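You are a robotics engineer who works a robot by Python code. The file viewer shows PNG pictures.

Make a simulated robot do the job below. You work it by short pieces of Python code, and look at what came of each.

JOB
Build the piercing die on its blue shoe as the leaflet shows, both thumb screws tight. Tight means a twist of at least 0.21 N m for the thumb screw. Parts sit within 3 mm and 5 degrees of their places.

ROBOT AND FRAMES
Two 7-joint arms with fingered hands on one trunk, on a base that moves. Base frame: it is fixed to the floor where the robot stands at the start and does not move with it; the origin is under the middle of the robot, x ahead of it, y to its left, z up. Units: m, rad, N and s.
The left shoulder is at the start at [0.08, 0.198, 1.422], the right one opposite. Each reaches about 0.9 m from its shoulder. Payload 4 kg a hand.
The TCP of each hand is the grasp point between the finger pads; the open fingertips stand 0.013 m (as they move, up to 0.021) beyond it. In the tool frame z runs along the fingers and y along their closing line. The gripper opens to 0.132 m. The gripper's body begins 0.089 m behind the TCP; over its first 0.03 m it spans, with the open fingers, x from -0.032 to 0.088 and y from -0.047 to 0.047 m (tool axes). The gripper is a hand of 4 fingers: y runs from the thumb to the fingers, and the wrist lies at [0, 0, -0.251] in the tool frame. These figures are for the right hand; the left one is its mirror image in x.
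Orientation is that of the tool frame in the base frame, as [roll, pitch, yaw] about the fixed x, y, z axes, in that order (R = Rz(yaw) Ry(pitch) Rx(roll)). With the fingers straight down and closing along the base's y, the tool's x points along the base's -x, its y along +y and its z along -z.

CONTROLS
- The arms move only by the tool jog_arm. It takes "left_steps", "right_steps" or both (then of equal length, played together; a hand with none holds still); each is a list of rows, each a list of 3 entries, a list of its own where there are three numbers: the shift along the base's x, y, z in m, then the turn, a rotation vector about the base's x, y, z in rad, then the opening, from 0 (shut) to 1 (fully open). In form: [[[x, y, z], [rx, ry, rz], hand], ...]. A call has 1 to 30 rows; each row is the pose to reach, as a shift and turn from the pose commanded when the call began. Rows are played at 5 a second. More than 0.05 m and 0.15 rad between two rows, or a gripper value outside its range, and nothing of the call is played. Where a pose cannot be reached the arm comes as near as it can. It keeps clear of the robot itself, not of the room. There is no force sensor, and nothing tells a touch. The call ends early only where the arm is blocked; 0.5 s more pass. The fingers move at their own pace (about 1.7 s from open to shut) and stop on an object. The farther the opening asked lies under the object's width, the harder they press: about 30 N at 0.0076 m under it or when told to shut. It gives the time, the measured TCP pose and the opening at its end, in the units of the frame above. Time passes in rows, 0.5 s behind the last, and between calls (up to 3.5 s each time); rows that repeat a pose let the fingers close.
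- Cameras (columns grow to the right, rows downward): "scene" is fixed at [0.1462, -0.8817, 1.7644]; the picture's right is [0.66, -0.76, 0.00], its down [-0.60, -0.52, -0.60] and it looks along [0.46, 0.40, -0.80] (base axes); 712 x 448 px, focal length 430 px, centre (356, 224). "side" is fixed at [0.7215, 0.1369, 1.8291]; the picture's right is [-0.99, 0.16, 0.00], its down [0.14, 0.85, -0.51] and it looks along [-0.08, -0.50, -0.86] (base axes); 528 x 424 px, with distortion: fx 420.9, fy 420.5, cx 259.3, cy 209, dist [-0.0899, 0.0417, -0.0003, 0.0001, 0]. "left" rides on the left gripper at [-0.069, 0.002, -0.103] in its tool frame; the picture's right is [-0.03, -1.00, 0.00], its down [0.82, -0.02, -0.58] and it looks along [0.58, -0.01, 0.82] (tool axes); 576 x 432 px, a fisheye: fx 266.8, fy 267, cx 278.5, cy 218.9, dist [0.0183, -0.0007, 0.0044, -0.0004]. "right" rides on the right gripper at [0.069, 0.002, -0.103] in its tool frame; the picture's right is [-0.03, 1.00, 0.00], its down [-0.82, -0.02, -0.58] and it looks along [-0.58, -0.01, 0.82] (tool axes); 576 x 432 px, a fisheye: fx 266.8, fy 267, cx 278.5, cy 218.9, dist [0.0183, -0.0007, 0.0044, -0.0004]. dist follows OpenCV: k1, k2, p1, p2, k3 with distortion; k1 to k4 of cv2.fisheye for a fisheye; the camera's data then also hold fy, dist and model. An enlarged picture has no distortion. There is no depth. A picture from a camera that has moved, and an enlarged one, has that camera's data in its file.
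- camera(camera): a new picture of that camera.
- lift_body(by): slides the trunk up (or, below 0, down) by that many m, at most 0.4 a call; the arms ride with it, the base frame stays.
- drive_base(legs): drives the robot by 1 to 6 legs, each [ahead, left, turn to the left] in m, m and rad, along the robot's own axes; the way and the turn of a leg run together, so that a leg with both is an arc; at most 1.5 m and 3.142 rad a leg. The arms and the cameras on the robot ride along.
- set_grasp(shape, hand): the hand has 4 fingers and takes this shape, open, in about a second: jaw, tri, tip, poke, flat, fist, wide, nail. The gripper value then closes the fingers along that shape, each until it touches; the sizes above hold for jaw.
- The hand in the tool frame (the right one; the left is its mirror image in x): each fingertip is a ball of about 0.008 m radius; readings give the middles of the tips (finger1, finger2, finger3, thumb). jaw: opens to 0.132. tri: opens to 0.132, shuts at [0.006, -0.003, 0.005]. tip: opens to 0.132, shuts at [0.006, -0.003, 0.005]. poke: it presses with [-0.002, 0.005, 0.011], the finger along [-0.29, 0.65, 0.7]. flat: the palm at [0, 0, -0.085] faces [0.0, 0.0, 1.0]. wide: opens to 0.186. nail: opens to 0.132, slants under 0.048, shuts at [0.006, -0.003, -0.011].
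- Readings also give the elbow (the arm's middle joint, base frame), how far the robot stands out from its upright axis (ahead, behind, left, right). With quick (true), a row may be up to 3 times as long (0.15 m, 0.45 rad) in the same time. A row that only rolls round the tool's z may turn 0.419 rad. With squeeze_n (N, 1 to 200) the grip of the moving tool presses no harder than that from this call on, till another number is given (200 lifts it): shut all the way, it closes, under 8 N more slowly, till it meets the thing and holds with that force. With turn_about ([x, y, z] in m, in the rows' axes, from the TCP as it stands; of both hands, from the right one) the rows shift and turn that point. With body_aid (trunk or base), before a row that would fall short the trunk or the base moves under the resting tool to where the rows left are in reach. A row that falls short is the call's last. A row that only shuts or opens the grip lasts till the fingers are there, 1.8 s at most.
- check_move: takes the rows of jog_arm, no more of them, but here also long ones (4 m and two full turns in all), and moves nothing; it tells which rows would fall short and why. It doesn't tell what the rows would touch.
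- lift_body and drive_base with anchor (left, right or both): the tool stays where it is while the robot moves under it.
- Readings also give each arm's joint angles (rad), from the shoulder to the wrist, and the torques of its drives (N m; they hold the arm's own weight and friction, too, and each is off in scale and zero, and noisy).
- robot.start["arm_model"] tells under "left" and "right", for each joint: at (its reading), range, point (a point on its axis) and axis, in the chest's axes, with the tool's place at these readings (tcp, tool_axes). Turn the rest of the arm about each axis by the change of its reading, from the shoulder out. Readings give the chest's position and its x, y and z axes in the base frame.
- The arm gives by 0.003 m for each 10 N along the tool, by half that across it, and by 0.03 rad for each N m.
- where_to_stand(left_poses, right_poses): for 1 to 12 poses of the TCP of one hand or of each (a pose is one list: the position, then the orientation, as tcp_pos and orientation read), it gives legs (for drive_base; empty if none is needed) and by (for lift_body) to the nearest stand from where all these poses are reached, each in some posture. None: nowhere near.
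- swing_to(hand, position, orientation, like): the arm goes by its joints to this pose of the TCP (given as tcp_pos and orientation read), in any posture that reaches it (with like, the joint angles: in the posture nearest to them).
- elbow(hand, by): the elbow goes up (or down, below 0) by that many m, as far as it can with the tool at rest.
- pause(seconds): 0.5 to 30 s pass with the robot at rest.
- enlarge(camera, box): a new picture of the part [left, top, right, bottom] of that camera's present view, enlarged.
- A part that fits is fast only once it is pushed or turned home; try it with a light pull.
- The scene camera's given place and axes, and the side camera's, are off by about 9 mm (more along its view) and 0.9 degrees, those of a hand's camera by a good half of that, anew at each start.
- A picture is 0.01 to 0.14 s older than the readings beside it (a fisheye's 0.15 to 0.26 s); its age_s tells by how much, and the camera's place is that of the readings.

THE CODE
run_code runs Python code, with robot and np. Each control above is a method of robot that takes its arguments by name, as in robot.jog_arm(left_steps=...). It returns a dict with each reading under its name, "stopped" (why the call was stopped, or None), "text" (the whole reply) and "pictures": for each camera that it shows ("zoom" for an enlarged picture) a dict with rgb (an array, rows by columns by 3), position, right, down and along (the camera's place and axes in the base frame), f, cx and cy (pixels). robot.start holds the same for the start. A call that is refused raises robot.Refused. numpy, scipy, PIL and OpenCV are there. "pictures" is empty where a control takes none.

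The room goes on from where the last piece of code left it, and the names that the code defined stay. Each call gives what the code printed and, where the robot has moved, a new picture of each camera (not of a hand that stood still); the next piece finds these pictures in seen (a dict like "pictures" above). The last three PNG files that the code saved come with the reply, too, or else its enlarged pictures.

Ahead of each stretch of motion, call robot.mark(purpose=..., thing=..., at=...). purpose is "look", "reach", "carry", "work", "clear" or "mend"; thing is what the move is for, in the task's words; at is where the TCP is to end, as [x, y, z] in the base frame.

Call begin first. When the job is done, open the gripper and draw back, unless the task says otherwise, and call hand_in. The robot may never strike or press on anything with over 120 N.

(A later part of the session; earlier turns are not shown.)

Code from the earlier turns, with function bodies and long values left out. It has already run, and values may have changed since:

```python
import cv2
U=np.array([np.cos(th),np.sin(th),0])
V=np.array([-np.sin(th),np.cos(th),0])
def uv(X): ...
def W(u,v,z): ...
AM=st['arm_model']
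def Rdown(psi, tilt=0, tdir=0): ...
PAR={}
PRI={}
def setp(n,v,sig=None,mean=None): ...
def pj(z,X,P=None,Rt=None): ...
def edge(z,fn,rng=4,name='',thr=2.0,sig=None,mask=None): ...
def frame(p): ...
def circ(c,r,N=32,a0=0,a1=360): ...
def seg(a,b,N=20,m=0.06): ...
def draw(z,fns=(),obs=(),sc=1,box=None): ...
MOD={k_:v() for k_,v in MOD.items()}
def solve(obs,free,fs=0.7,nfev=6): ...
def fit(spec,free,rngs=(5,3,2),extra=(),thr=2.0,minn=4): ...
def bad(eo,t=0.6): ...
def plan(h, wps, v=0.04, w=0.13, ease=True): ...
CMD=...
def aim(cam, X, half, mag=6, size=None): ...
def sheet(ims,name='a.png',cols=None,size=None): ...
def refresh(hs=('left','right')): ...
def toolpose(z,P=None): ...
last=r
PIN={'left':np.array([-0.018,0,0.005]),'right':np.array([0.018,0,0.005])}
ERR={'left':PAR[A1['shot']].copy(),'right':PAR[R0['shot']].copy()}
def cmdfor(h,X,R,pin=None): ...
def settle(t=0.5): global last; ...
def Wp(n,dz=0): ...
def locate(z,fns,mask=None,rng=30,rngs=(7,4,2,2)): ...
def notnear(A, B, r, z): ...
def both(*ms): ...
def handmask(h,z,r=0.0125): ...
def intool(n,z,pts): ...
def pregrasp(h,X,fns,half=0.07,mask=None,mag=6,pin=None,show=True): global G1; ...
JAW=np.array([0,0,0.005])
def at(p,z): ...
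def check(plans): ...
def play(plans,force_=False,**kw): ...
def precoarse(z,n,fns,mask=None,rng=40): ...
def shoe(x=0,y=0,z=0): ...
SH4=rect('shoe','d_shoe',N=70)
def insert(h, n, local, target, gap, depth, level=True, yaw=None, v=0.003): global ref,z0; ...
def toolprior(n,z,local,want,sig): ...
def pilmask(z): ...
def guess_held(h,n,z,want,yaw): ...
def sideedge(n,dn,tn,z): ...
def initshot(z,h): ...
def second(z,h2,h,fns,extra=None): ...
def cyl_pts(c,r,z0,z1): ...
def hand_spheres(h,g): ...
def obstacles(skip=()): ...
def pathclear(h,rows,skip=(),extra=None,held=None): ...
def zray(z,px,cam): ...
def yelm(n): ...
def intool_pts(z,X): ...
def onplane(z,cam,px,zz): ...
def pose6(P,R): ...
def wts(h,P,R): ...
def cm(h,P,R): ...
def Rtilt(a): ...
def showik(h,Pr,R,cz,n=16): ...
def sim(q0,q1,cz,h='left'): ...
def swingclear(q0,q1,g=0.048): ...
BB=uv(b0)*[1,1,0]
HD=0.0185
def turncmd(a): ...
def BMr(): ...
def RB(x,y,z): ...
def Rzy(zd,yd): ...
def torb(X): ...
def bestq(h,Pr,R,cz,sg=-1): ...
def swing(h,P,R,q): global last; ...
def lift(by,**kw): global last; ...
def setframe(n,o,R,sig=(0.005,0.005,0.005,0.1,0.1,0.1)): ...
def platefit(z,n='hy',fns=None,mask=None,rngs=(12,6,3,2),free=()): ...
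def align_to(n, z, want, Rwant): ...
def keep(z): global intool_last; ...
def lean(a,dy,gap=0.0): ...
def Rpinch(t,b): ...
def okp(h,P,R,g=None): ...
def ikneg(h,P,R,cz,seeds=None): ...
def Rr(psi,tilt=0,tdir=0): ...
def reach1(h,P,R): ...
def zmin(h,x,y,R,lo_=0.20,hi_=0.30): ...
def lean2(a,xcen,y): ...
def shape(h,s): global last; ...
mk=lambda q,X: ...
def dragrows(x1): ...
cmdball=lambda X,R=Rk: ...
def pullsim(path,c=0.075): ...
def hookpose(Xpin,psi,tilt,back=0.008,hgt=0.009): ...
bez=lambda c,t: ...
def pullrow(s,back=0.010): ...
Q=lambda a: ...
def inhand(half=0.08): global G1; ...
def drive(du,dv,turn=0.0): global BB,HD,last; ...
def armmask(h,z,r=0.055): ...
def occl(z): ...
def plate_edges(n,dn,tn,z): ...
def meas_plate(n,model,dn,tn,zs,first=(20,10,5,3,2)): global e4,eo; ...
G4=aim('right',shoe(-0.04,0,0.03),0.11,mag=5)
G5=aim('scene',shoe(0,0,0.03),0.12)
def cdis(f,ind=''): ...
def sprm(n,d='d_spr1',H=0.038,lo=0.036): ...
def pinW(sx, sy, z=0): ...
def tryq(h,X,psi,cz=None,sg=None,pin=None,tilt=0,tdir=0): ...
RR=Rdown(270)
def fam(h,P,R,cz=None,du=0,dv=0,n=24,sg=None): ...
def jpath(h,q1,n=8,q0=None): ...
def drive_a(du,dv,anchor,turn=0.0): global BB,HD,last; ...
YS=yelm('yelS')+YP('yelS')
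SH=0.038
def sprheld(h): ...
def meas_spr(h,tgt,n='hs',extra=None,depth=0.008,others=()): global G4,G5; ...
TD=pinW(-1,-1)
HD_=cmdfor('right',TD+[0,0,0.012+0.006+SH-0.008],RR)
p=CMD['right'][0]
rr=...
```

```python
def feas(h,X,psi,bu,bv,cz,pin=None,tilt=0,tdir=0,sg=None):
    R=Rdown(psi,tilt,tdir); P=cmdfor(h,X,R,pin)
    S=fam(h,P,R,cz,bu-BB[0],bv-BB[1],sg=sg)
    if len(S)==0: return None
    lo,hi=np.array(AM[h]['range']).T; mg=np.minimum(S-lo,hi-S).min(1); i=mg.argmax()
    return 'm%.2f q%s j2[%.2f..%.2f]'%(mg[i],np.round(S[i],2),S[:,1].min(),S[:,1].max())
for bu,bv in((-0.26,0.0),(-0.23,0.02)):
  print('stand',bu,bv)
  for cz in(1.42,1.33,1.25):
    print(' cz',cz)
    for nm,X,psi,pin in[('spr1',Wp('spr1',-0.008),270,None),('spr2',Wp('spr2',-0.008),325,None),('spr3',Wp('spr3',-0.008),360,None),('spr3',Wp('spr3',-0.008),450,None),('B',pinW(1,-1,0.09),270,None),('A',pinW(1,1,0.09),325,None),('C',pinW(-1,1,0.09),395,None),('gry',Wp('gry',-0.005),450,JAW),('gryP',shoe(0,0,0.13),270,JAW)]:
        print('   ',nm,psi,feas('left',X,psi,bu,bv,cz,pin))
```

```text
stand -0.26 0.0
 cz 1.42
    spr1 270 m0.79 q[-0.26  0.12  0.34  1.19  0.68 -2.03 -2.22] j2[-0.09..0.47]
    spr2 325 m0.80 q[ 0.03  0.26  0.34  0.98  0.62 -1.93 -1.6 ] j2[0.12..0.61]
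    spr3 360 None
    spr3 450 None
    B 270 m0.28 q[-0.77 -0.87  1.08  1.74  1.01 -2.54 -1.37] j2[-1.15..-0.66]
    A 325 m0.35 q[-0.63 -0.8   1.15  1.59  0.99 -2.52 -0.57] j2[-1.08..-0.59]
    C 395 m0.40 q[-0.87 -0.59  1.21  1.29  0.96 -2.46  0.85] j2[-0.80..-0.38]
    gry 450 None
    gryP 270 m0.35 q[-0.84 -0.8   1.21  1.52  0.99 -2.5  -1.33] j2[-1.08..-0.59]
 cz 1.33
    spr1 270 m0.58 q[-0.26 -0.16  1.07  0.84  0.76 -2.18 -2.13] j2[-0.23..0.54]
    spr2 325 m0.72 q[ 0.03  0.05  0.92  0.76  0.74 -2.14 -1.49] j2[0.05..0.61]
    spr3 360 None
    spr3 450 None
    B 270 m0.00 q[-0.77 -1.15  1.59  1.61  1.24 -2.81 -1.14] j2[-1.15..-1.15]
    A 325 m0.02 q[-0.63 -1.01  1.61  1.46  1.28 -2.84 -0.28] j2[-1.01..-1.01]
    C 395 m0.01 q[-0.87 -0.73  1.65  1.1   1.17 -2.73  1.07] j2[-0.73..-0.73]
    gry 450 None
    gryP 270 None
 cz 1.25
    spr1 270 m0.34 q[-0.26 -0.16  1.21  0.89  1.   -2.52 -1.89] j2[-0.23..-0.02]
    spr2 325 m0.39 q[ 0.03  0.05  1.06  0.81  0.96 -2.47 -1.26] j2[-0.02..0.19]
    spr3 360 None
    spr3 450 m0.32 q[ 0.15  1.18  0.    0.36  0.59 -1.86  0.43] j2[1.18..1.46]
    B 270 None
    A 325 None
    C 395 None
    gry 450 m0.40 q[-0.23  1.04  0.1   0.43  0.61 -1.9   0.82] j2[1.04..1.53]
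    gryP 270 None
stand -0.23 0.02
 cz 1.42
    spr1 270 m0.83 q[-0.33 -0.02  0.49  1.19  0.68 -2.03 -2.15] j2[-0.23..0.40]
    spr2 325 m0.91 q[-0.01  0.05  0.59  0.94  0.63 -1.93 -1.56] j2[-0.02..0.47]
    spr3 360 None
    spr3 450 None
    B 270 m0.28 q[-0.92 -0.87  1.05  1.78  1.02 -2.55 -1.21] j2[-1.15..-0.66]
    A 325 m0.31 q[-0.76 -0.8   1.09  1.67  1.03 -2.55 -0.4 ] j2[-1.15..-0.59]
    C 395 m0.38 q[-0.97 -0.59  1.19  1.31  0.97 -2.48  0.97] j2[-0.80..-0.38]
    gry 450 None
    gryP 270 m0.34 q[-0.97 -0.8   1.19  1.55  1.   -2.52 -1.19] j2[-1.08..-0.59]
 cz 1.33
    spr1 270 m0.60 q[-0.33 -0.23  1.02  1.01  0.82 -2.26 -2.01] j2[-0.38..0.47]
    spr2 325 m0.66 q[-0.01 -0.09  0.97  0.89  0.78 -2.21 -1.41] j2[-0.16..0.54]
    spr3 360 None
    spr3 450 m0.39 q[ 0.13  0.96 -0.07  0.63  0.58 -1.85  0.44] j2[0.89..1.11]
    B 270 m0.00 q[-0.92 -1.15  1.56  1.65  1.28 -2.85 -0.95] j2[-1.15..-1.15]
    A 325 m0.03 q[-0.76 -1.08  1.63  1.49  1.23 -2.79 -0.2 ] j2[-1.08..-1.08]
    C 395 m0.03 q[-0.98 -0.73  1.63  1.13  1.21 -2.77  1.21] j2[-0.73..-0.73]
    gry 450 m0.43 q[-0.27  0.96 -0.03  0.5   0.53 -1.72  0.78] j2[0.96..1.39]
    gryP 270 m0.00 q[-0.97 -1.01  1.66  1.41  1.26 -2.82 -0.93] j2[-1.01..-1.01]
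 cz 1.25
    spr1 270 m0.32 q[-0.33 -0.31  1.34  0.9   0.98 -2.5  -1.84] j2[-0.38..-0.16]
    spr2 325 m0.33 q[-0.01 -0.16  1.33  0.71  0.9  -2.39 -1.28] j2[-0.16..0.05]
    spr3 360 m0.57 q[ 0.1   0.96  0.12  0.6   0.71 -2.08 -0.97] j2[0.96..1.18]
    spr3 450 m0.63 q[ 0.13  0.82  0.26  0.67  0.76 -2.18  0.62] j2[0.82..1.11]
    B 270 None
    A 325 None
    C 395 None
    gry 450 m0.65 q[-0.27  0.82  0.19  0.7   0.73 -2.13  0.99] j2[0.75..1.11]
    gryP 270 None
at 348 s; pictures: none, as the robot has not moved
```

```python
cdis(hand_spheres)
print(np.round(hand_spheres('left',0.066),4))
refresh(['left'])
Zw=aim('side',W(0.44,0.16,0.83),0.2,mag=3); Zw2=aim('scene',W(0.44,0.22,0.83),0.14,mag=4); Zw3=aim('left',W(0.44,0.16,0.85),0.2,mag=3); initshot(Zw3,'left')
ln=[seg(W(0.477,-0.1,0.821),W(0.477,0.44,0.821),20,0)]
sheet([draw(z,ln+MOD['gry']+MOD['spr3']) for z in(Zw,Zw2,Zw3)],'a.png',3,650)
```

```text
hand_spheres('h', 'g') l0 =>S, g; 2 / 0.008 + =>y0; (-0.018, 0.018) get_iter for_iter:to L8 =>x; (1, -1) get_iter for_iter:to L7 =>s; np .array x, s y0 * 0.005 l3 (1) =>tip; np .array x, s 0.052 0.017 min 1 g 0.09 / (2) * + * -0.045 l3 (1) =>kn; np .array x, s 0.033 * -0.095 l3 (1) =>ba; np .array x, s min y0 0.024 + 0.068 (2) * -0.012 l3 (1) =>mid; tip, mid 0.008 0.012 t4 mid, kn 0.012 0.014 t4 kn, ba 0.014 0.015 t4 t3 get_iter for_iter:to L6 unpack_sequence =>a, b; =>r0, r1; np .linspace 0 1 5 (3) get_iter for_iter:to L5 =>t, S; .append np .r_ a, t b, a - * + r0, t r1, r0 - * + t2 [] (1) ; jump_backward end_for ; jump_backward end_for ; jump_backward end_for ; jump_backward end_for ; h 'right' compare_op:bool(==) if_false 1 jump_forward -1 =>sx; np .arange -0.104 -0.2 -0.015 (3) get_iter for_iter:to L16 =>z; (-0.02, 0, 0.02) get_iter for_iter:to L15 =>x; (-0.032,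 0, 0.032) get_iter for_iter:to L14 =>y; S .append x y z 0.016 l4 (1) ; jump_backward end_for ; jump_backward end_for ; jump_backward end_for ; (0.04, 0.055, 0.072) get_iter for_iter:to L20 =>x; (-0.104, -0.12) get_iter for_iter:to L19 =>z; S .append sx, x * 0 z 0.017 l4 (1) ; jump_backward end_for ; jump_backward end_for ; np .arange -0.2 -0.29 -0.02 (3) get_iter for_iter:to L22 =>z; S .append 0 0 z 0.05 l4 (1) ; jump_backward end_for ; np .array S (1) ret ;
[[-0.018   0.041   0.005   0.008 ]
 [-0.018   0.047   0.0007  0.009 ]
 [-0.018   0.053  -0.0035  0.01  ]
 [-0.018   0.059  -0.0078  0.011 ]
 [-0.018   0.065  -0.012   0.012 ]
 [-0.018   0.065  -0.012   0.012 ]
 [-0.018   0.0649 -0.0202  0.0125]
 [-0.018   0.0647 -0.0285  0.013 ]
 [-0.018   0.0646 -0.0368  0.0135]
 [-0.018   0.0645 -0.045   0.014 ]
 [-0.018   0.0645 -0.045   0.014 ]
 [-0.018   0.0566 -0.0575  0.0142]
 [-0.018   0.0487 -0.07    0.0145]
 [-0.018   0.0409 -0.0825  0.0148]
 [-0.018   0.033  -0.095   0.015 ]
 [-0.018  -0.041   0.005   0.008 ]
 [-0.018  -0.047   0.0007  0.009 ]
 [-0.018  -0.053  -0.0035  0.01  ]
 [-0.018  -0.059  -0.0078  0.011 ]
 [-0.018  -0.065  -0.012   0.012 ]
 [-0.018  -0.065  -0.012   0.012 ]
 [-0.018  -0.0649 -0.0202  0.0125]
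 [-0.018  -0.0647 -0.0285  0.013 ]
 [-0.018  -0.0646 -0.0368  0.0135]
 [-0.018  -0.0645 -0.045   0.014 ]
 [-0.018  -0.0645 -0.045   0.014 ]
 [-0.018  -0.0566 -0.0575  0.0142]
 [-0.018  -0.0487 -0.07    0.0145]
 [-0.018  -0.0409 -0.0825  0.0148]
 [-0.018  -0.033  -0.095   0.015 ]
 [ 0.018   0.041   0.005   0.008 ]
 [ 0.018   0.047   0.0007  0.009 ]
 [ 0.018   0.053  -0.0035  0.01  ]
 [ 0.018   0.059  -0.0078  0.011 ]
 [ 0.018   0.065  -0.012   0.012 ]
 [ 0.018   0.065  -0.012   0.012 ]
 [ 0.018   0.0649 -0.0202  0.0125]
 [ 0.018   0.0647 -0.0285  0.013 ]
 [ 0.018   0.0646 -0.0368  0.0135]
 [ 0.018   0.0645 -0.045   0.014 ]
 [ 0.018   0.0645 -0.045   0.014 ]
 [ 0.018   0.0566 -0.0575  0.0142]
 [ 0.018   0.0487 -0.07    0.0145]
 [ 0.018   0.0409 -0.0825  0.0148]
 [ 0.018   0.033  -0.095   0.015 ]
 [ 0.018  -0.041   0.005   0.008 ]
 [ 0.018  -0.047   0.0007  0.009 ]
 [ 0.018  -0.053  -0.0035  0.01  ]
 [ 0.018  -0.059  -0.0078  0.011 ]
 [ 0.018  -0.065  -0.012   0.012 ]
 [ 0.018  -0.065  -0.012   0.012 ]
 [ 0.018  -0.0649 -0.0202  0.0125]
 [ 0.018  -0.0647 -0.0285  0.013 ]
 [ 0.018  -0.0646 -0.0368  0.0135]
 [ 0.018  -0.0645 -0.045   0.014 ]
 [ 0.018  -0.0645 -0.045   0.014 ]
 [ 0.018  -0.0566 -0.0575  0.0142]
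 [ 0.018  -0.0487 -0.07    0.0145]
 [ 0.018  -0.0409 -0.0825  0.0148]
 [ 0.018  -0.033  -0.095   0.015 ]
 [-0.02   -0.032  -0.104   0.016 ]
 [-0.02    0.     -0.104   0.016 ]
 [-0.02    0.032  -0.104   0.016 ]
 [ 0.     -0.032  -0.104   0.016 ]
 [ 0.      0.     -0.104   0.016 ]
 [ 0.      0.032  -0.104   0.016 ]
 [ 0.02   -0.032  -0.104   0.016 ]
 [ 0.02    0.     -0.104   0.016 ]
 [ 0.02    0.032  -0.104   0.016 ]
 [-0.02   -0.032  -0.119   0.016 ]
 [-0.02    0.     -0.119   0.016 ]
 [-0.02    0.032  -0.119   0.016 ]
 [ 0.     -0.032  -0.119   0.016 ]
 [ 0.      0.     -0.119   0.016 ]
 [ 0.      0.032  -0.119   0.016 ]
 [ 0.02   -0.032  -0.119   0.016 ]
 [ 0.02    0.     -0.119   0.016 ]
 [ 0.02    0.032  -0.119   0.016 ]
 [-0.02   -0.032  -0.134   0.016 ]
 [-0.02    0.     -0.134   0.016 ]
 [-0.02    0.032  -0.134   0.016 ]
 [ 0.     -0.032  -0.134   0.016 ]
 [ 0.      0.     -0.134   0.016 ]
 [ 0.      0.032  -0.134   0.016 ]
 [ 0.02   -0.032  -0.134   0.016 ]
 [ 0.02    0.     -0.134   0.016 ]
 [ 0.02    0.032  -0.134   0.016 ]
 [-0.02   -0.032  -0.149   0.016 ]
 [-0.02    0.     -0.149   0.016 ]
 [-0.02    0.032  -0.149   0.016 ]
 [ 0.     -0.032  -0.149   0.016 ]
 [ 0.      0.     -0.149   0.016 ]
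 [ 0.      0.032  -0.149   0.016 ]
 [ 0.02   -0.032  -0.149   0.016 ]
 [ 0.02    0.     -0.149   0.016 ]
 [ 0.02    0.032  -0.149   0.016 ]
 [-0.02   -0.032  -0.164   0.016 ]
 [-0.02    0.     -0.164   0.016 ]
 [-0.02    0.032  -0.164   0.016 ]
 [ 0.     -0.032  -0.164   0.016 ]
 [ 0.      0.     -0.164   0.016 ]
 [ 0.      0.032  -0.164   0.016 ]
 [ 0.02   -0.032  -0.164   0.016 ]
 [ 0.02    0.     -0.164   0.016 ]
 [ 0.02    0.032  -0.164   0.016 ]
 [-0.02   -0.032  -0.179   0.016 ]
 [-0.02    0.     -0.179   0.016 ]
 [-0.02    0.032  -0.179   0.016 ]
 [ 0.     -0.032  -0.179   0.016 ]
 [ 0.      0.     -0.179   0.016 ]
 [ 0.      0.032  -0.179   0.016 ]
 [ 0.02   -0.032  -0.179   0.016 ]
 [ 0.02    0.     -0.179   0.016 ]
 [ 0.02    0.032  -0.179   0.016 ]
 [-0.02   -0.032  -0.194   0.016 ]
 [-0.02    0.     -0.194   0.016 ]
 [-0.02    0.032  -0.194   0.016 ]
 [ 0.     -0.032  -0.194   0.016 ]
 [ 0.      0.     -0.194   0.016 ]
 [ 0.      0.032  -0.194   0.016 ]
 [ 0.02   -0.032  -0.194   0.016 ]
 [ 0.02    0.     -0.194   0.016 ]
 [ 0.02    0.032  -0.194   0.016 ]
 [-0.04    0.     -0.104   0.017 ]
 [-0.04    0.     -0.12    0.017 ]
 [-0.055   0.     -0.104   0.017 ]
 [-0.055   0.     -0.12    0.017 ]
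 [-0.072   0.     -0.104   0.017 ]
 [-0.072   0.     -0.12    0.017 ]
 [ 0.      0.     -0.2     0.05  ]
 [ 0.      0.     -0.22    0.05  ]
 [ 0.      0.     -0.24    0.05  ]
 [ 0.      0.     -0.26    0.05  ]
 [ 0.      0.     -0.28    0.05  ]]
at 348 s; pictures: a.png
```

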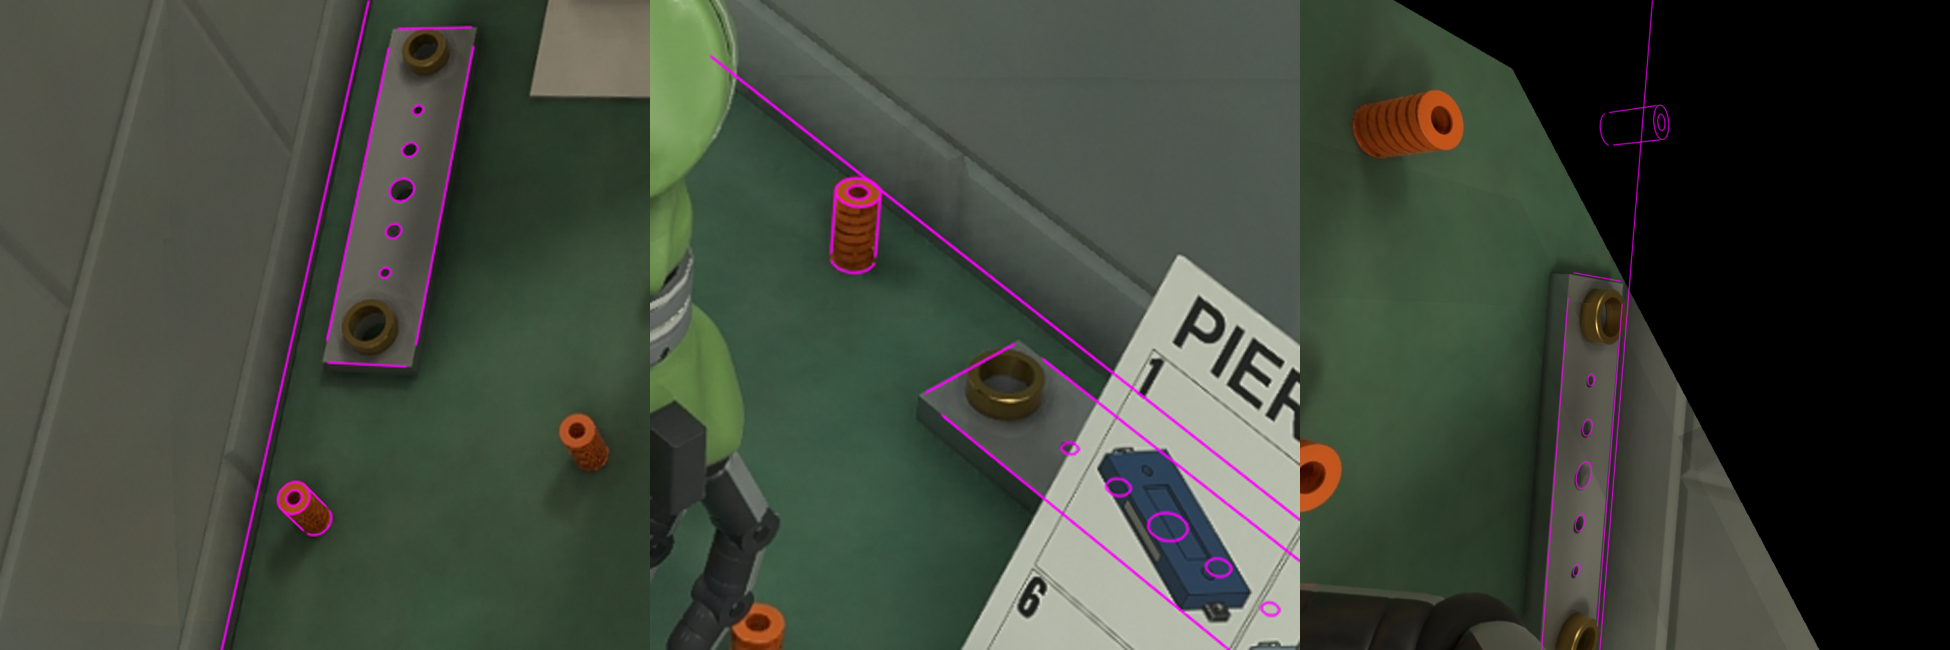

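```python
def wallview(z,u,vr,zr,res=0.0008):
    vs=np.arange(vr[1],vr[0],-res); zs=np.arange(zr[1],zr[0],-res); Vv,Zz=np.meshgrid(vs,zs)
    X=W(u,0,0)+Vv[...,None]*V+Zz[...,None]*np.array([0,0,1.]); q=pj(z,X).astype(np.float32)
    return cv2.remap(z['rgb'],q[...,0],q[...,1],cv2.INTER_LINEAR)
A=aim('side',W(0.49,0.2,0.93),0.3,mag=2); B=aim('scene',W(0.49,0.2,0.93),0.3,mag=3)
ims=[]
def hp_(i):
    g=i.astype(np.float32).mean(2); return cv2.GaussianBlur(g,(0,0),2)-cv2.GaussianBlur(g,(0,0),10)
for u in np.arange(0.465,0.56,0.005):
    a=hp_(wallview(A,u,(0.2,0.42),(0.87,1.08))); b=hp_(wallview(B,u,(0.2,0.42),(0.87,1.08)))
    a=np.clip(a,-3,3)[20:-20,20:-20]; b=np.clip(b,-3,3)[20:-20,20:-20]
    print(round(u,3),round(float(np.corrcoef(a.ravel(),b.ravel())[0,1]),3),end=' | ')
def en(i): 
    i=i.astype(np.float32); m=np.median(i); return np.clip((i-m)*4+128,0,255).astype(np.uint8)
sheet([en(wallview(z,0.49,(0.0,0.42),(0.80,1.12))) for z in(A,B)],'a.png',2,700)
```

```text
0.465 -0.456 | 0.47 -0.516 | 0.475 0.416 | 0.48 0.541 | 0.485 0.286 | 0.49 -0.621 | 0.495 -0.55 | 0.5 -0.109 | 0.505 0.186 | 0.51 0.194 | 0.515 0.096 | 0.52 0.014 | 0.525 -0.019 | 0.53 -0.013 | 0.535 -0.02 | 0.54 -0.011 | 0.545 0.011 | 0.55 0.008 | 0.555 0.016 | 0.56 0.021 |
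at 348 s; pictures: a.png
```

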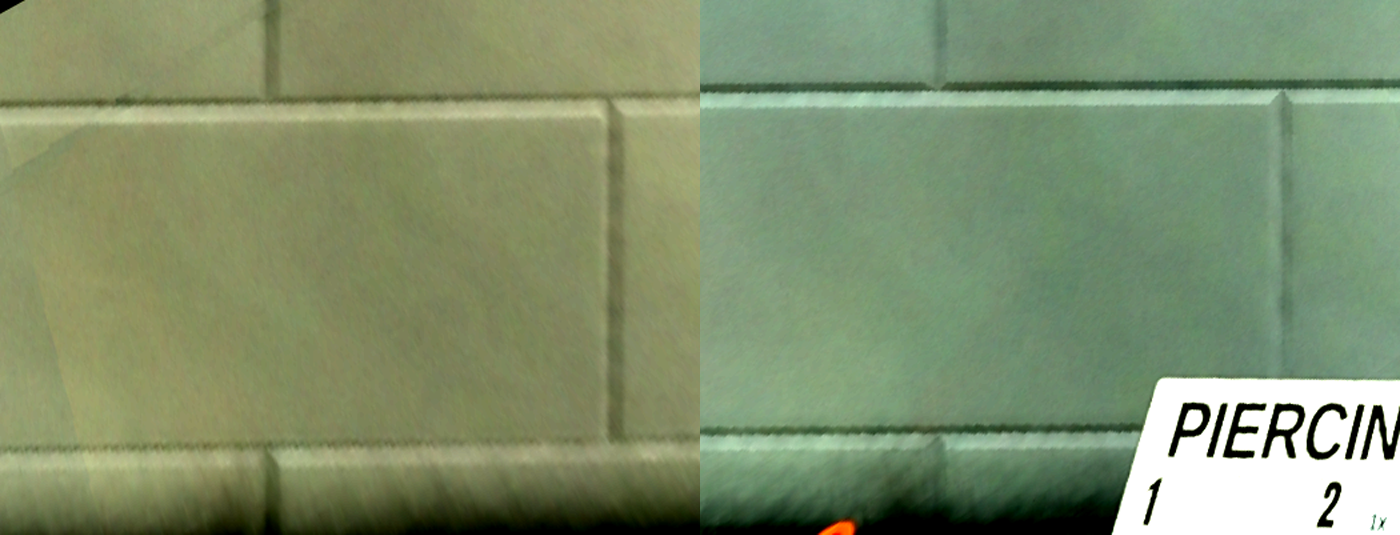

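```python
def toolview(z,h,x,yr=(-0.09,0.09),zr=(-0.14,0.03),res=0.00025):
    p,R,_=CMD[h]; p=p+ERR[h][3:]
    ys=np.arange(*yr,res); zs=np.arange(*zr,res); Y,Z=np.meshgrid(ys,zs)
    X=p+x*R[:,0]+Y[...,None]*R[:,1]+Z[...,None]*R[:,2]; q=pj(z,X).astype(np.float32)
    im=cv2.remap(z['rgb'],q[...,0],q[...,1],cv2.INTER_CUBIC); im=np.clip(255*(im/255.)**0.6,0,255).astype(np.uint8)
    for y in np.arange(-0.08,0.081,0.02): c=int((y-yr[0])/res); im[:,c]=(255,0,255); cv2.putText(im,'%d'%round(y*1000),(c+2,12),0,0.45,(255,255,0))
    for zz in np.arange(-0.12,0.021,0.02): c=int((zz-zr[0])/res); im[c,:]=(255,0,255); cv2.putText(im,'%d'%round(zz*1000),(2,c-2),0,0.45,(255,255,0))
    return im
A=aim('side',CMD['left'][0]+[0,0,0.05],0.11); B=aim('scene',CMD['left'][0]+[0,0,0.05],0.11)
sheet([toolview(A,'left',-0.018),toolview(B,'left',0.018)],'a.png',2,720)
```

```text
at 348 s; pictures: a.png
```

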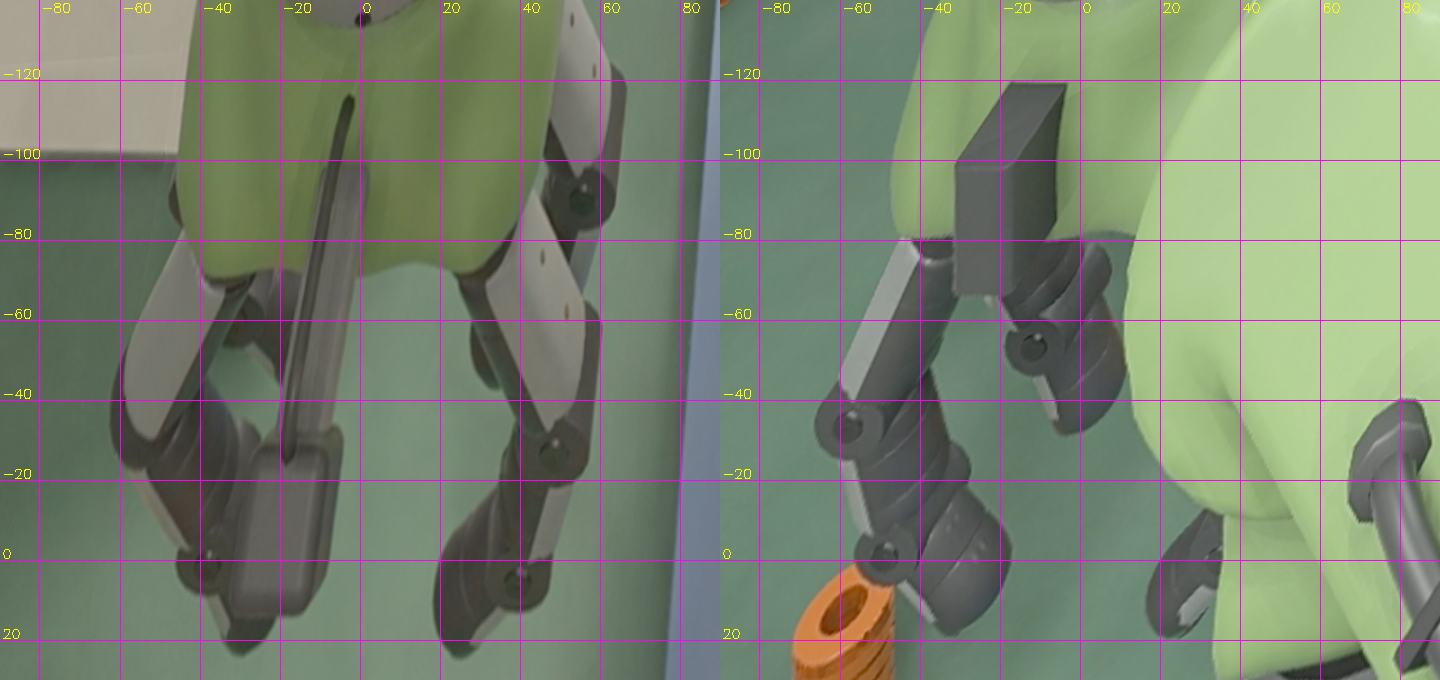

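```python
p=CMD['right'][0]; RR=Rdown(270); PK=W(BB[0]+0.39,BB[1]-0.25,0.985)
robot.mark(purpose='clear',thing='orange spring',at=[float(x) for x in PK])
Rn=CMD['right'][1]
play({'right':[(p,Rn,0.034)]})
print(last['right_fingertips'])
rr=plan('right',[(p+[0,0,0.03],None,None,0.015),(p+[0,0,0.068]-0.005*U,RR,None,0.025),(W(-0.02,-0.15,0.992),RR,None),(PK,RR,0.036)],v=0.04)
pathclear('right',rr)
play({'right':rr})
robot.mark(purpose='reach',thing='orange spring',at=[float(x) for x in CMD['left'][0]+0.09*U])
drive(0.09,0)
print(BB,HD)
settle(); refresh()
GL=aim('left',Wp('spr1',-0.015),0.05)
e=locate(GL,MOD['spr1'],handmask('left',GL),rng=120); ERR['left']=PAR[GL['shot']].copy()
setp('sD',list(uv(TD+[0,0,SH]))+[0],[0.003,0.003,0.003,1e-4]); A=aim('side',TD+[0,0,0.02],0.04); B=aim('scene',TD+[0,0,0.02],0.04)
sheet([draw(GL,MOD['spr1'],e),draw(A,sprm('sD')),draw(B,sprm('sD'))],'a.png',3,550)
```

```text
right t 349.6 cmd [-0.0093 -0.0458  0.9181] psi 270.0 read-cmd mm [-0.5  0.2  0.1] rot [-0.     0.001 -0.   ] open 0.0334 chest z 1.4217
   q [-0.513, -0.225, 0.709, 1.353, 2.274, 2.318, -0.326] tau [-1.45, 10.83, 12.93, 4.51, 0.04, 0.19, 0.15]
[[0.018, 0.0259, 0.0063], [-0.0176, 0.0246, 0.0065], [-0.0176, -0.0255, 0.0045], [0.0177, -0.0246, 0.0051]]
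{'pA': (20, 2)} rows 11
right t 352.3 cmd [-0.0325 -0.2867  0.985 ] psi 270.0 read-cmd mm [-2.  -1.4  0.6] rot [ 0.004  0.001 -0.004] open 0.035 chest z 1.4222
   q [0.194, -0.654, 1.162, 1.435, 2.133, 2.532, -1.185] tau [-1.88, 7.06, 12.67, 4.44, 0.01, 0.1, 0.22]
asked 0.09 0 moved [ 0.0917 -0.0003  0.    ] turn 0.0 None
left t 354.1 cmd [0.2417 0.0947 0.92  ] psi 270.0 read-cmd mm [ 2.4  1.1 -2.9] rot [ 0.002 -0.002  0.005] open 0.0361 chest z 1.4218
   q [-0.15, 0.171, 0.824, 0.62, 0.642, -1.963, -2.358] tau [1.86, 11.58, 12.77, 6.0, -0.19, 0.02, 0.03]
right t 354.1 cmd [ 0.0592 -0.287   0.985 ] psi 270.0 read-cmd mm [ 1.3  0.4 -1.7] rot [-0.001  0.007 -0.004] open 0.035 chest z 1.4218
   q [0.192, -0.653, 1.162, 1.436, 2.131, 2.531, -1.183] tau [-0.66, 6.4, 13.12, 4.48, 0.1, 0.23, 0.1]
[-0.3308 -0.037   0.    ] 0.014436195198232887
locate ('left', 354.1) [-1.4 -2.   2.1 -4.8 -0.2 -1. ] sd [1.6 1.3 3.  0.1 0.2 0.3] n 119 med 0.33 coarse [17 -2]
at 355 s; pictures: scene, right, left, side, a.png
```

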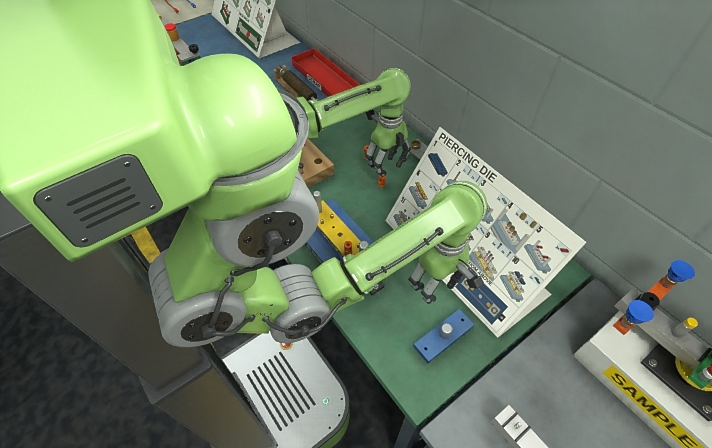

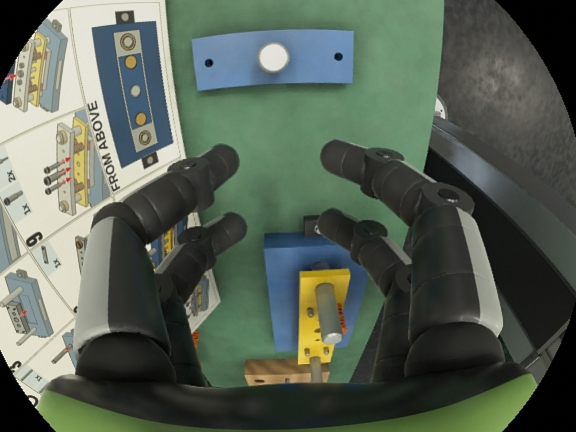

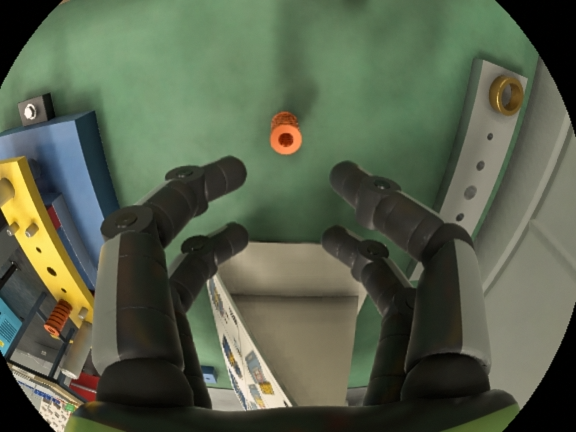

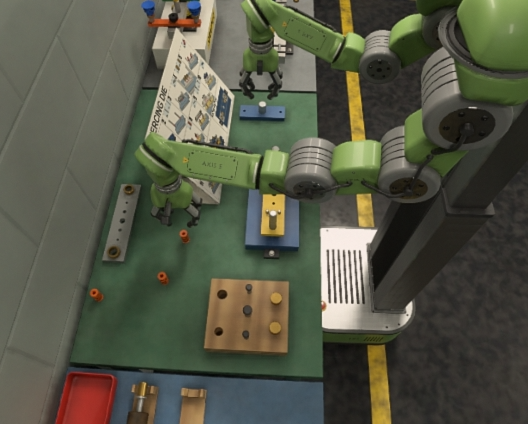

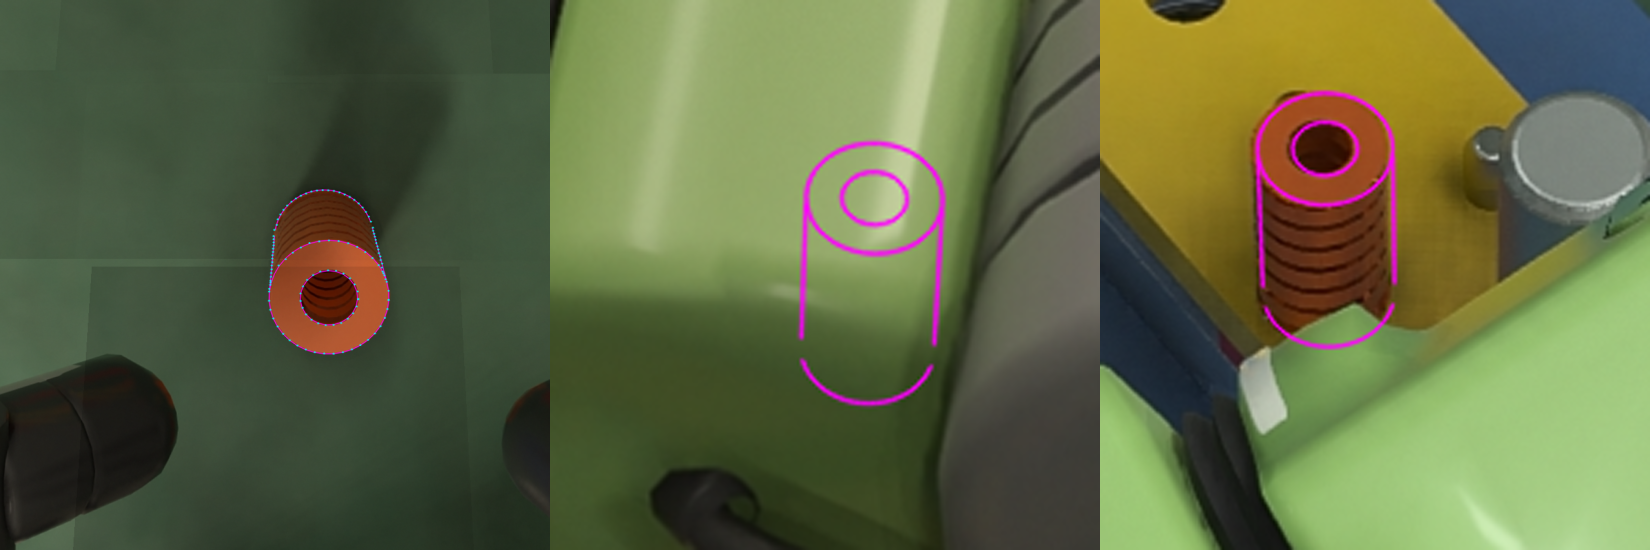

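```python
RL=Rdown(270); PG=cmdfor('left',Wp('spr1',-0.008),RL)
rl=plan('left',[(PG+[0,0,0.025],RL,0.036,0.02),(PG,RL,0.036,0.01)])
robot.mark(purpose='reach',thing='orange spring',at=[float(x) for x in PG])
play({'left':rl})
e,dL=pregrasp('left',Wp('spr1',-0.008),MOD['spr1'],half=0.04)
```

```text
left t 356.3 cmd [0.2414 0.0936 0.8571] psi 270.0 read-cmd mm [-1.6 -0.3 -0.2] rot [ 0.001 -0.004  0.005] open 0.0361 chest z 1.4218
   q [-0.154, 0.267, 0.618, 0.567, 0.534, -1.74, -2.463] tau [2.09, 11.36, 12.41, 6.12, -0.27, 0.01, 0.03]
locate ('left', 356.3) [-0.1 -1.   2.  -3.  -0.9 -0.7] sd [1.5 1.1 3.  0.1 0.1 0.2] n 116 med 0.73 coarse [-23  -7]
target - pinch (tool) mm [-0.3  1.8  0.3]
at 357 s; pictures: scene, left, side, a.png
```

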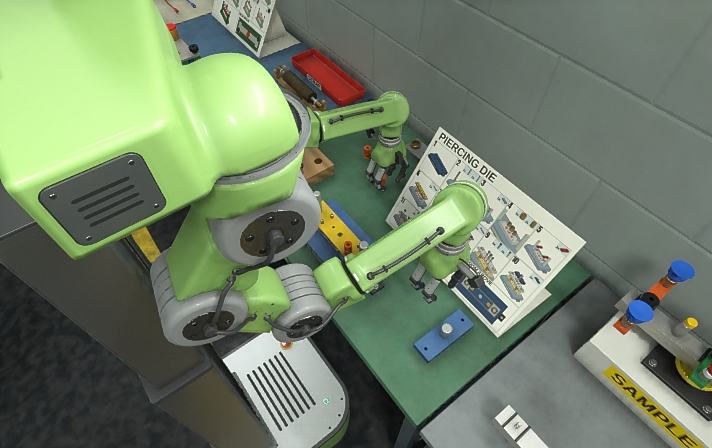

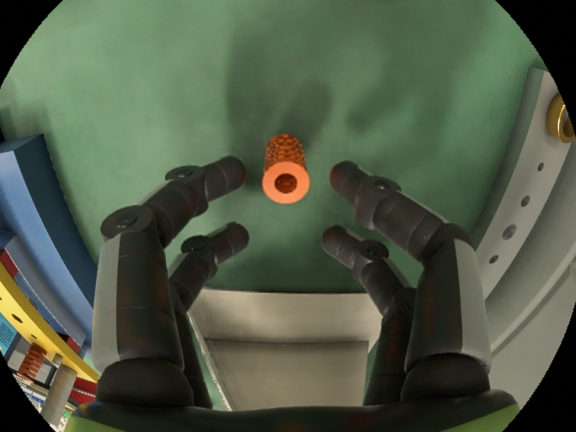

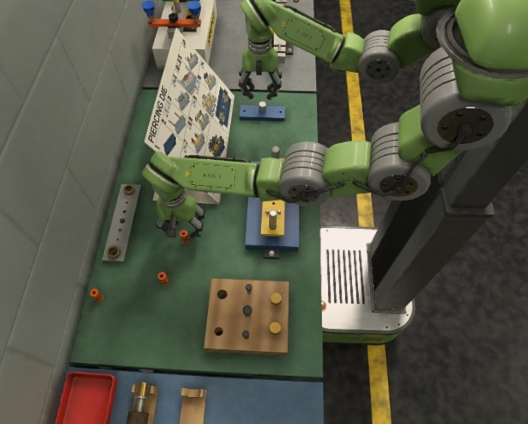

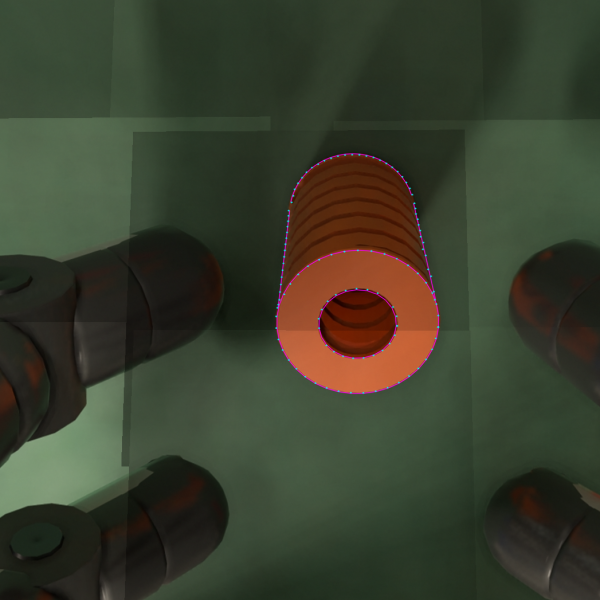

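```python
def grip_spr(h,d,pair):
    P=CMD[h][0]+d*[1,1,0]; R=CMD[h][1]
    play({h:[(P,R,0.030),(P,R,0.0),(P,R,0.0)]},squeeze_n=15)
    f=np.array(last[h+'_fingertips']); w=np.ptp(f[np.sign(f[:,0])==np.sign(pair[0]),1]); print('pair width',round(w,4),f.tolist())
    if not 0.024<w<0.039: raise RuntimeError('no grip')
grip_spr('left',dL,PIN['left'])
TB=pinW(1,-1); HB=cmdfor('left',TB+[0,0,0.012+0.006+SH-0.008],RL); p=CMD['left'][0]
rl=plan('left',[(p+[0,0,0.03]-0.003*U,None,None,0.02),(W(0.15,0.075,0.935),None,None),(W(0.07,0.035,0.96),None,None),(HB+[0,0,0.018]+0.01*U,None,None,0.025),(HB,None,None,0.012)],v=0.035)
pathclear('left',rl,held=sprheld('left'),skip=('spr1',))
robot.mark(purpose='carry',thing='orange spring',at=[float(x) for x in HB])
play({'left':rl})
meas_spr('left',TB,others=[TD])
```

```text
left t 358.6 cmd [0.2396 0.0938 0.8571] psi 270.0 read-cmd mm [-2.1  1.3 -1. ] rot [ 0.001 -0.004  0.005] open 0.0113 chest z 1.4218
   q [-0.152, 0.257, 0.623, 0.572, 0.536, -1.742, -2.463] tau [2.33, 11.55, 12.26, 5.78, -0.24, 0.08, 0.0]
pair width 0.0345 [[-0.018, 0.0176, 0.0047], [0.0185, 0.0091, 0.0049], [0.0173, -0.0056, 0.0061], [-0.0179, -0.0169, 0.0052]]
{'pB': (21, 9)} rows 13
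left t 361.7 cmd [-0.0077  0.0362  0.9397] psi 270.0 read-cmd mm [-1.5  2.5  0.8] rot [ 0.001 -0.006  0.005] open 0.009 chest z 1.4222
   q [-0.49, -0.93, 1.34, 1.311, 0.73, -2.126, -1.929] tau [2.4, 1.19, 10.62, 6.03, -0.2, 0.04, -0.02]
locate ('left', 361.7) [-1.8  0.9  6.2 -2.5  1.5  0.9] sd [0.7 0.9 0.6 0.1 0.1 0.1] n 109 med 0.32 coarse [ 1 -2]
held top in tool [[-17.    0.4  -3.6]] tilt [-0.0094 -0.0068] sd [0.03 0.09 0.18 0.1  1.66 1.04] [('left0', 0.7), ('left1', 1.6), ('left2', 1.2)]
bottom - pin base mm [-0.27  1.03 20.16]
at 362 s; pictures: scene, left, side, a.png
```

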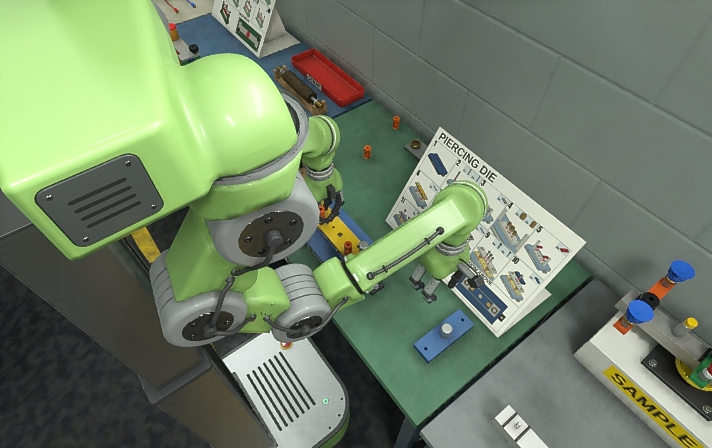

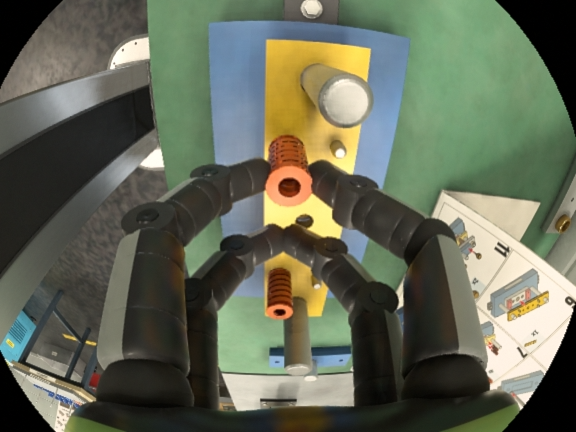

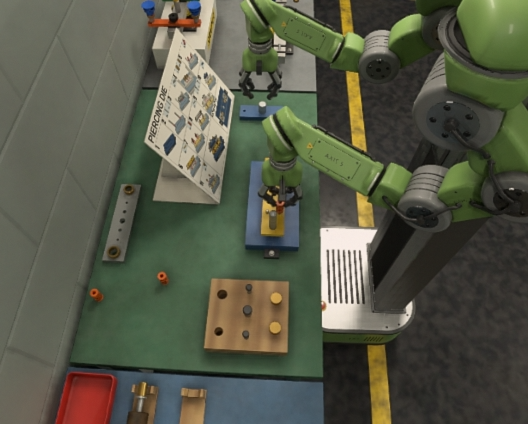

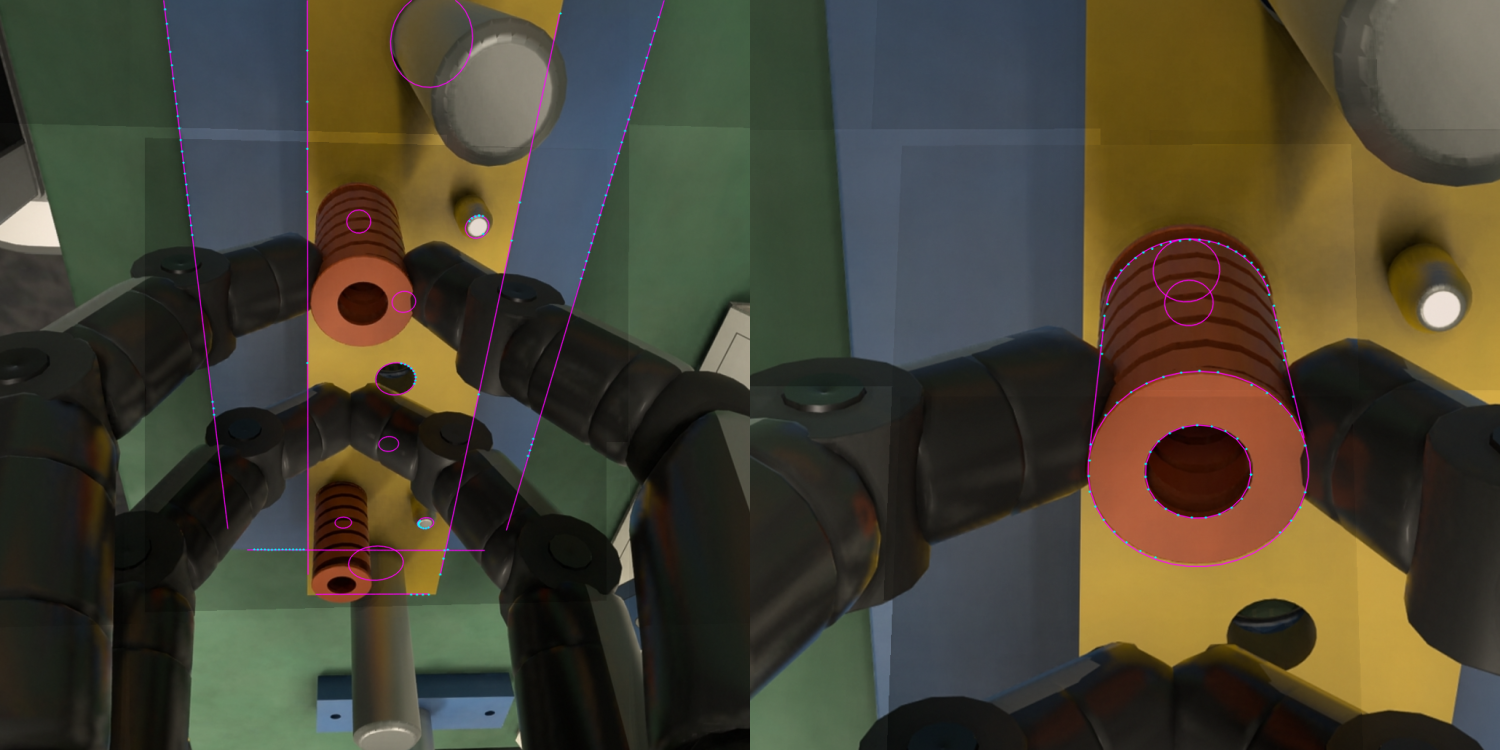

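```python
def chroma(z):
    g=cv2.GaussianBlur(z['rgb'].astype(np.float32),(0,0),1.0); c=(g[...,0]-g[...,1])/(g.sum(2)+12)
    y=dict(z); y['_f']=np.repeat((60+np.clip((c-0.12)/0.13,0,1)*100)[...,None],3,2).astype(np.float32); y['rgb']=z['rgb']; return y
def fit_spr(h,tgt,n='hs',depth=0.008,pin=None):
    pin=PIN[h] if pin is None else pin
    p,R=toolpose(G5); M=sprm(n); Gc=chroma(G5)
    tp=toolprior(n,G5,(0,0,0),pin-[0,0,depth],[0.002,0.002,0.001])
    hm=both(*[notnear(p+R@(np.array(f)+[0,np.sign(f[1])*0.003,0]),p+R@(np.array(f)+[0,np.sign(f[1])*0.018,-0.014]),0.009,G5) for f in last[h+'_fingertips']])
    eo,sd=fit([(G5,M[:2]),(Gc,M[2:],hm)],[n],(25,12,6,3,2),extra=[tp])
    o,Rn=frame(PAR[n]); b=o+Rn@[0,0,-SH]
    print('held top in tool',np.round(intool(n,G5,[(0,0,0)])*1000,1),'tilt',PAR[n][4:],'sd',np.round(sd[n]*1000,2),bad(eo))
    print('bottom - pin base mm',np.round((uv(b)-uv(tgt))*1000,2))
    for o_ in eo: o_['z']=G5
    return draw(G5,M+[circ(tgt+[0,0,0.012],0.003),circ(tgt,0.0044)],eo),Gc
im,Gc=fit_spr('left',TB)
sheet([im,Gc['_f'].astype(np.uint8)],'a.png',2,750)
```

```text
held top in tool [[-16.7   0.4  -3.1]] tilt [-0.0139 -0.0011] sd [0.03 0.09 0.17 0.1  1.66 1.07] [('left0', 1.0), ('left0', 0.9), ('left2', 0.9)]
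bottom - pin base mm [-0.44  0.6  19.67]
at 362 s; pictures: a.png
```

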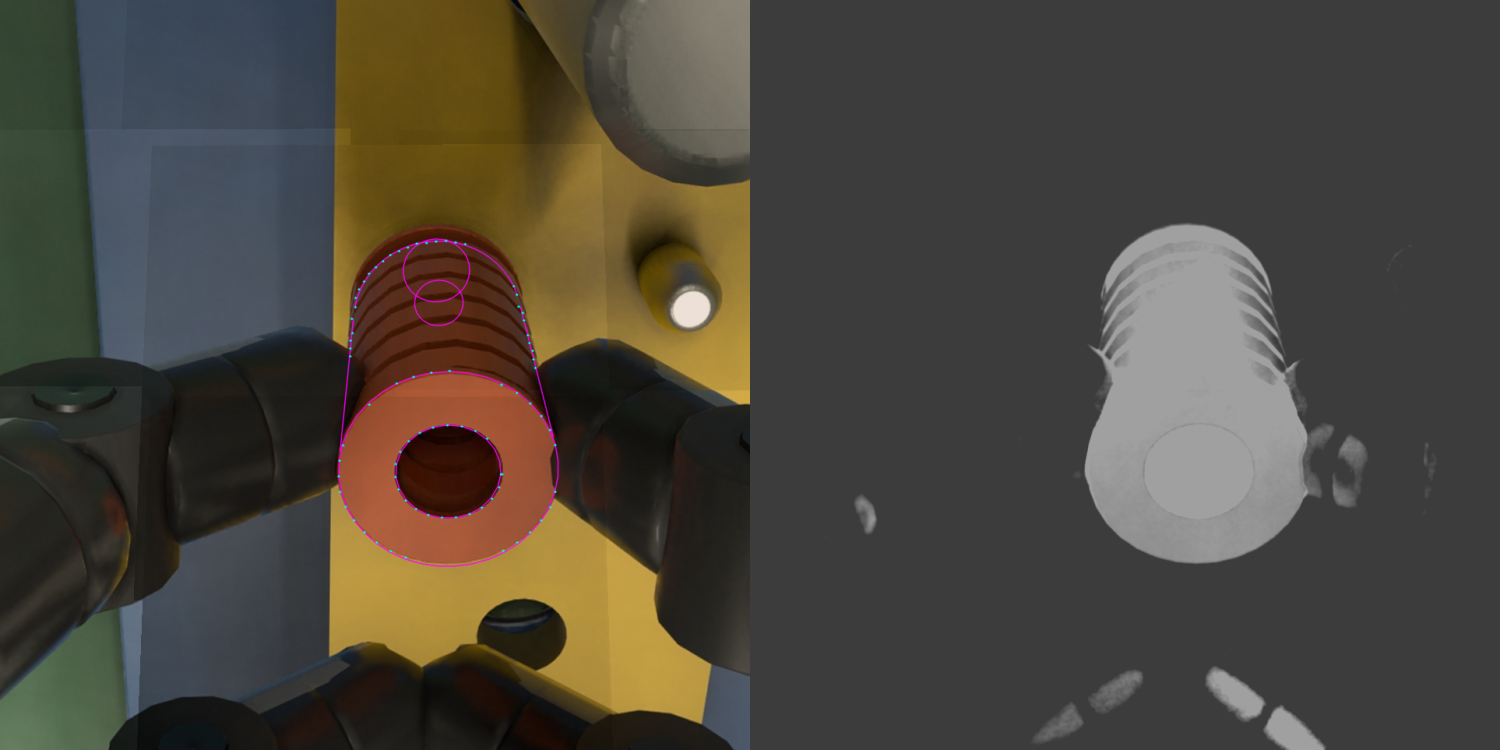

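```python
def chroma(z):
    g=cv2.GaussianBlur(z['rgb'].astype(np.float32),(0,0),1.0); c=(g[...,0]-g[...,1])/(g.sum(2)+12)
    m=cv2.morphologyEx((c>0.165).astype(np.uint8),cv2.MORPH_CLOSE,cv2.getStructuringElement(cv2.MORPH_ELLIPSE,(15,15))).astype(np.float32)
    y=dict(z); y['_f']=np.repeat((60+cv2.GaussianBlur(m,(0,0),1.2)*100)[...,None],3,2).astype(np.float32); return y
def fit_spr(h,tgt,n='hs',depth=0.008,pin=None):
    pin=PIN[h] if pin is None else pin
    p,R=toolpose(G5); M=sprm(n); Gc=chroma(G5)
    tp=toolprior(n,G5,(0,0,0),pin-[0,0,depth],[0.002,0.002,0.001])
    hm=both(*[notnear(p+R@(np.array(f)+[0,np.sign(f[1])*0.003,0]),p+R@(np.array(f)+[0,np.sign(f[1])*0.018,-0.014]),0.009,G5) for f in last[h+'_fingertips']])
    for rng in(30,12):
        eo=[edge(G5,f,6) for f in M[:2]]+[edge(Gc,M[4],rng)]
        for o_ in eo: o_['fs']=10
        solve(eo+[tp],[n])
    eo,sd=fit([(G5,M[:2]),(Gc,M[2:],hm)],[n],(6,3,2),extra=[tp])
    o,Rn=frame(PAR[n]); b=o+Rn@[0,0,-SH]
    print('held top in tool',np.round(intool(n,G5,[(0,0,0)])*1000,1),'tilt',PAR[n][4:],'sd',np.round(sd[n]*1000,2),bad(eo))
    print('bottom - pin base mm',np.round((uv(b)-uv(tgt))*1000,2))
    for o_ in eo: o_['z']=G5
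    return draw(G5,M+[circ(tgt+[0,0,0.012],0.003),circ(tgt,0.0044)],eo),Gc
im,Gc=fit_spr('left',TB)
Zr=aim('right',TB+[0,0,0.03],0.05); Zd=aim('side',TB+[0,0,0.03],0.04); Zs=aim('scene',TB+[0,0,0.03],0.04)
sheet([im,draw(Zd,sprm('hs')),draw(Zs,sprm('hs'))],'a.png',3,600)
```

```text
held top in tool [[-16.9   0.4  -3.6]] tilt [0.0421 0.0088] sd [0.03 0.09 0.16 0.1  1.64 1.18] [('left1', 1.2), ('left1', 0.7)]
bottom - pin base mm [-0.83  2.95 20.22]
at 362 s; pictures: a.png
```

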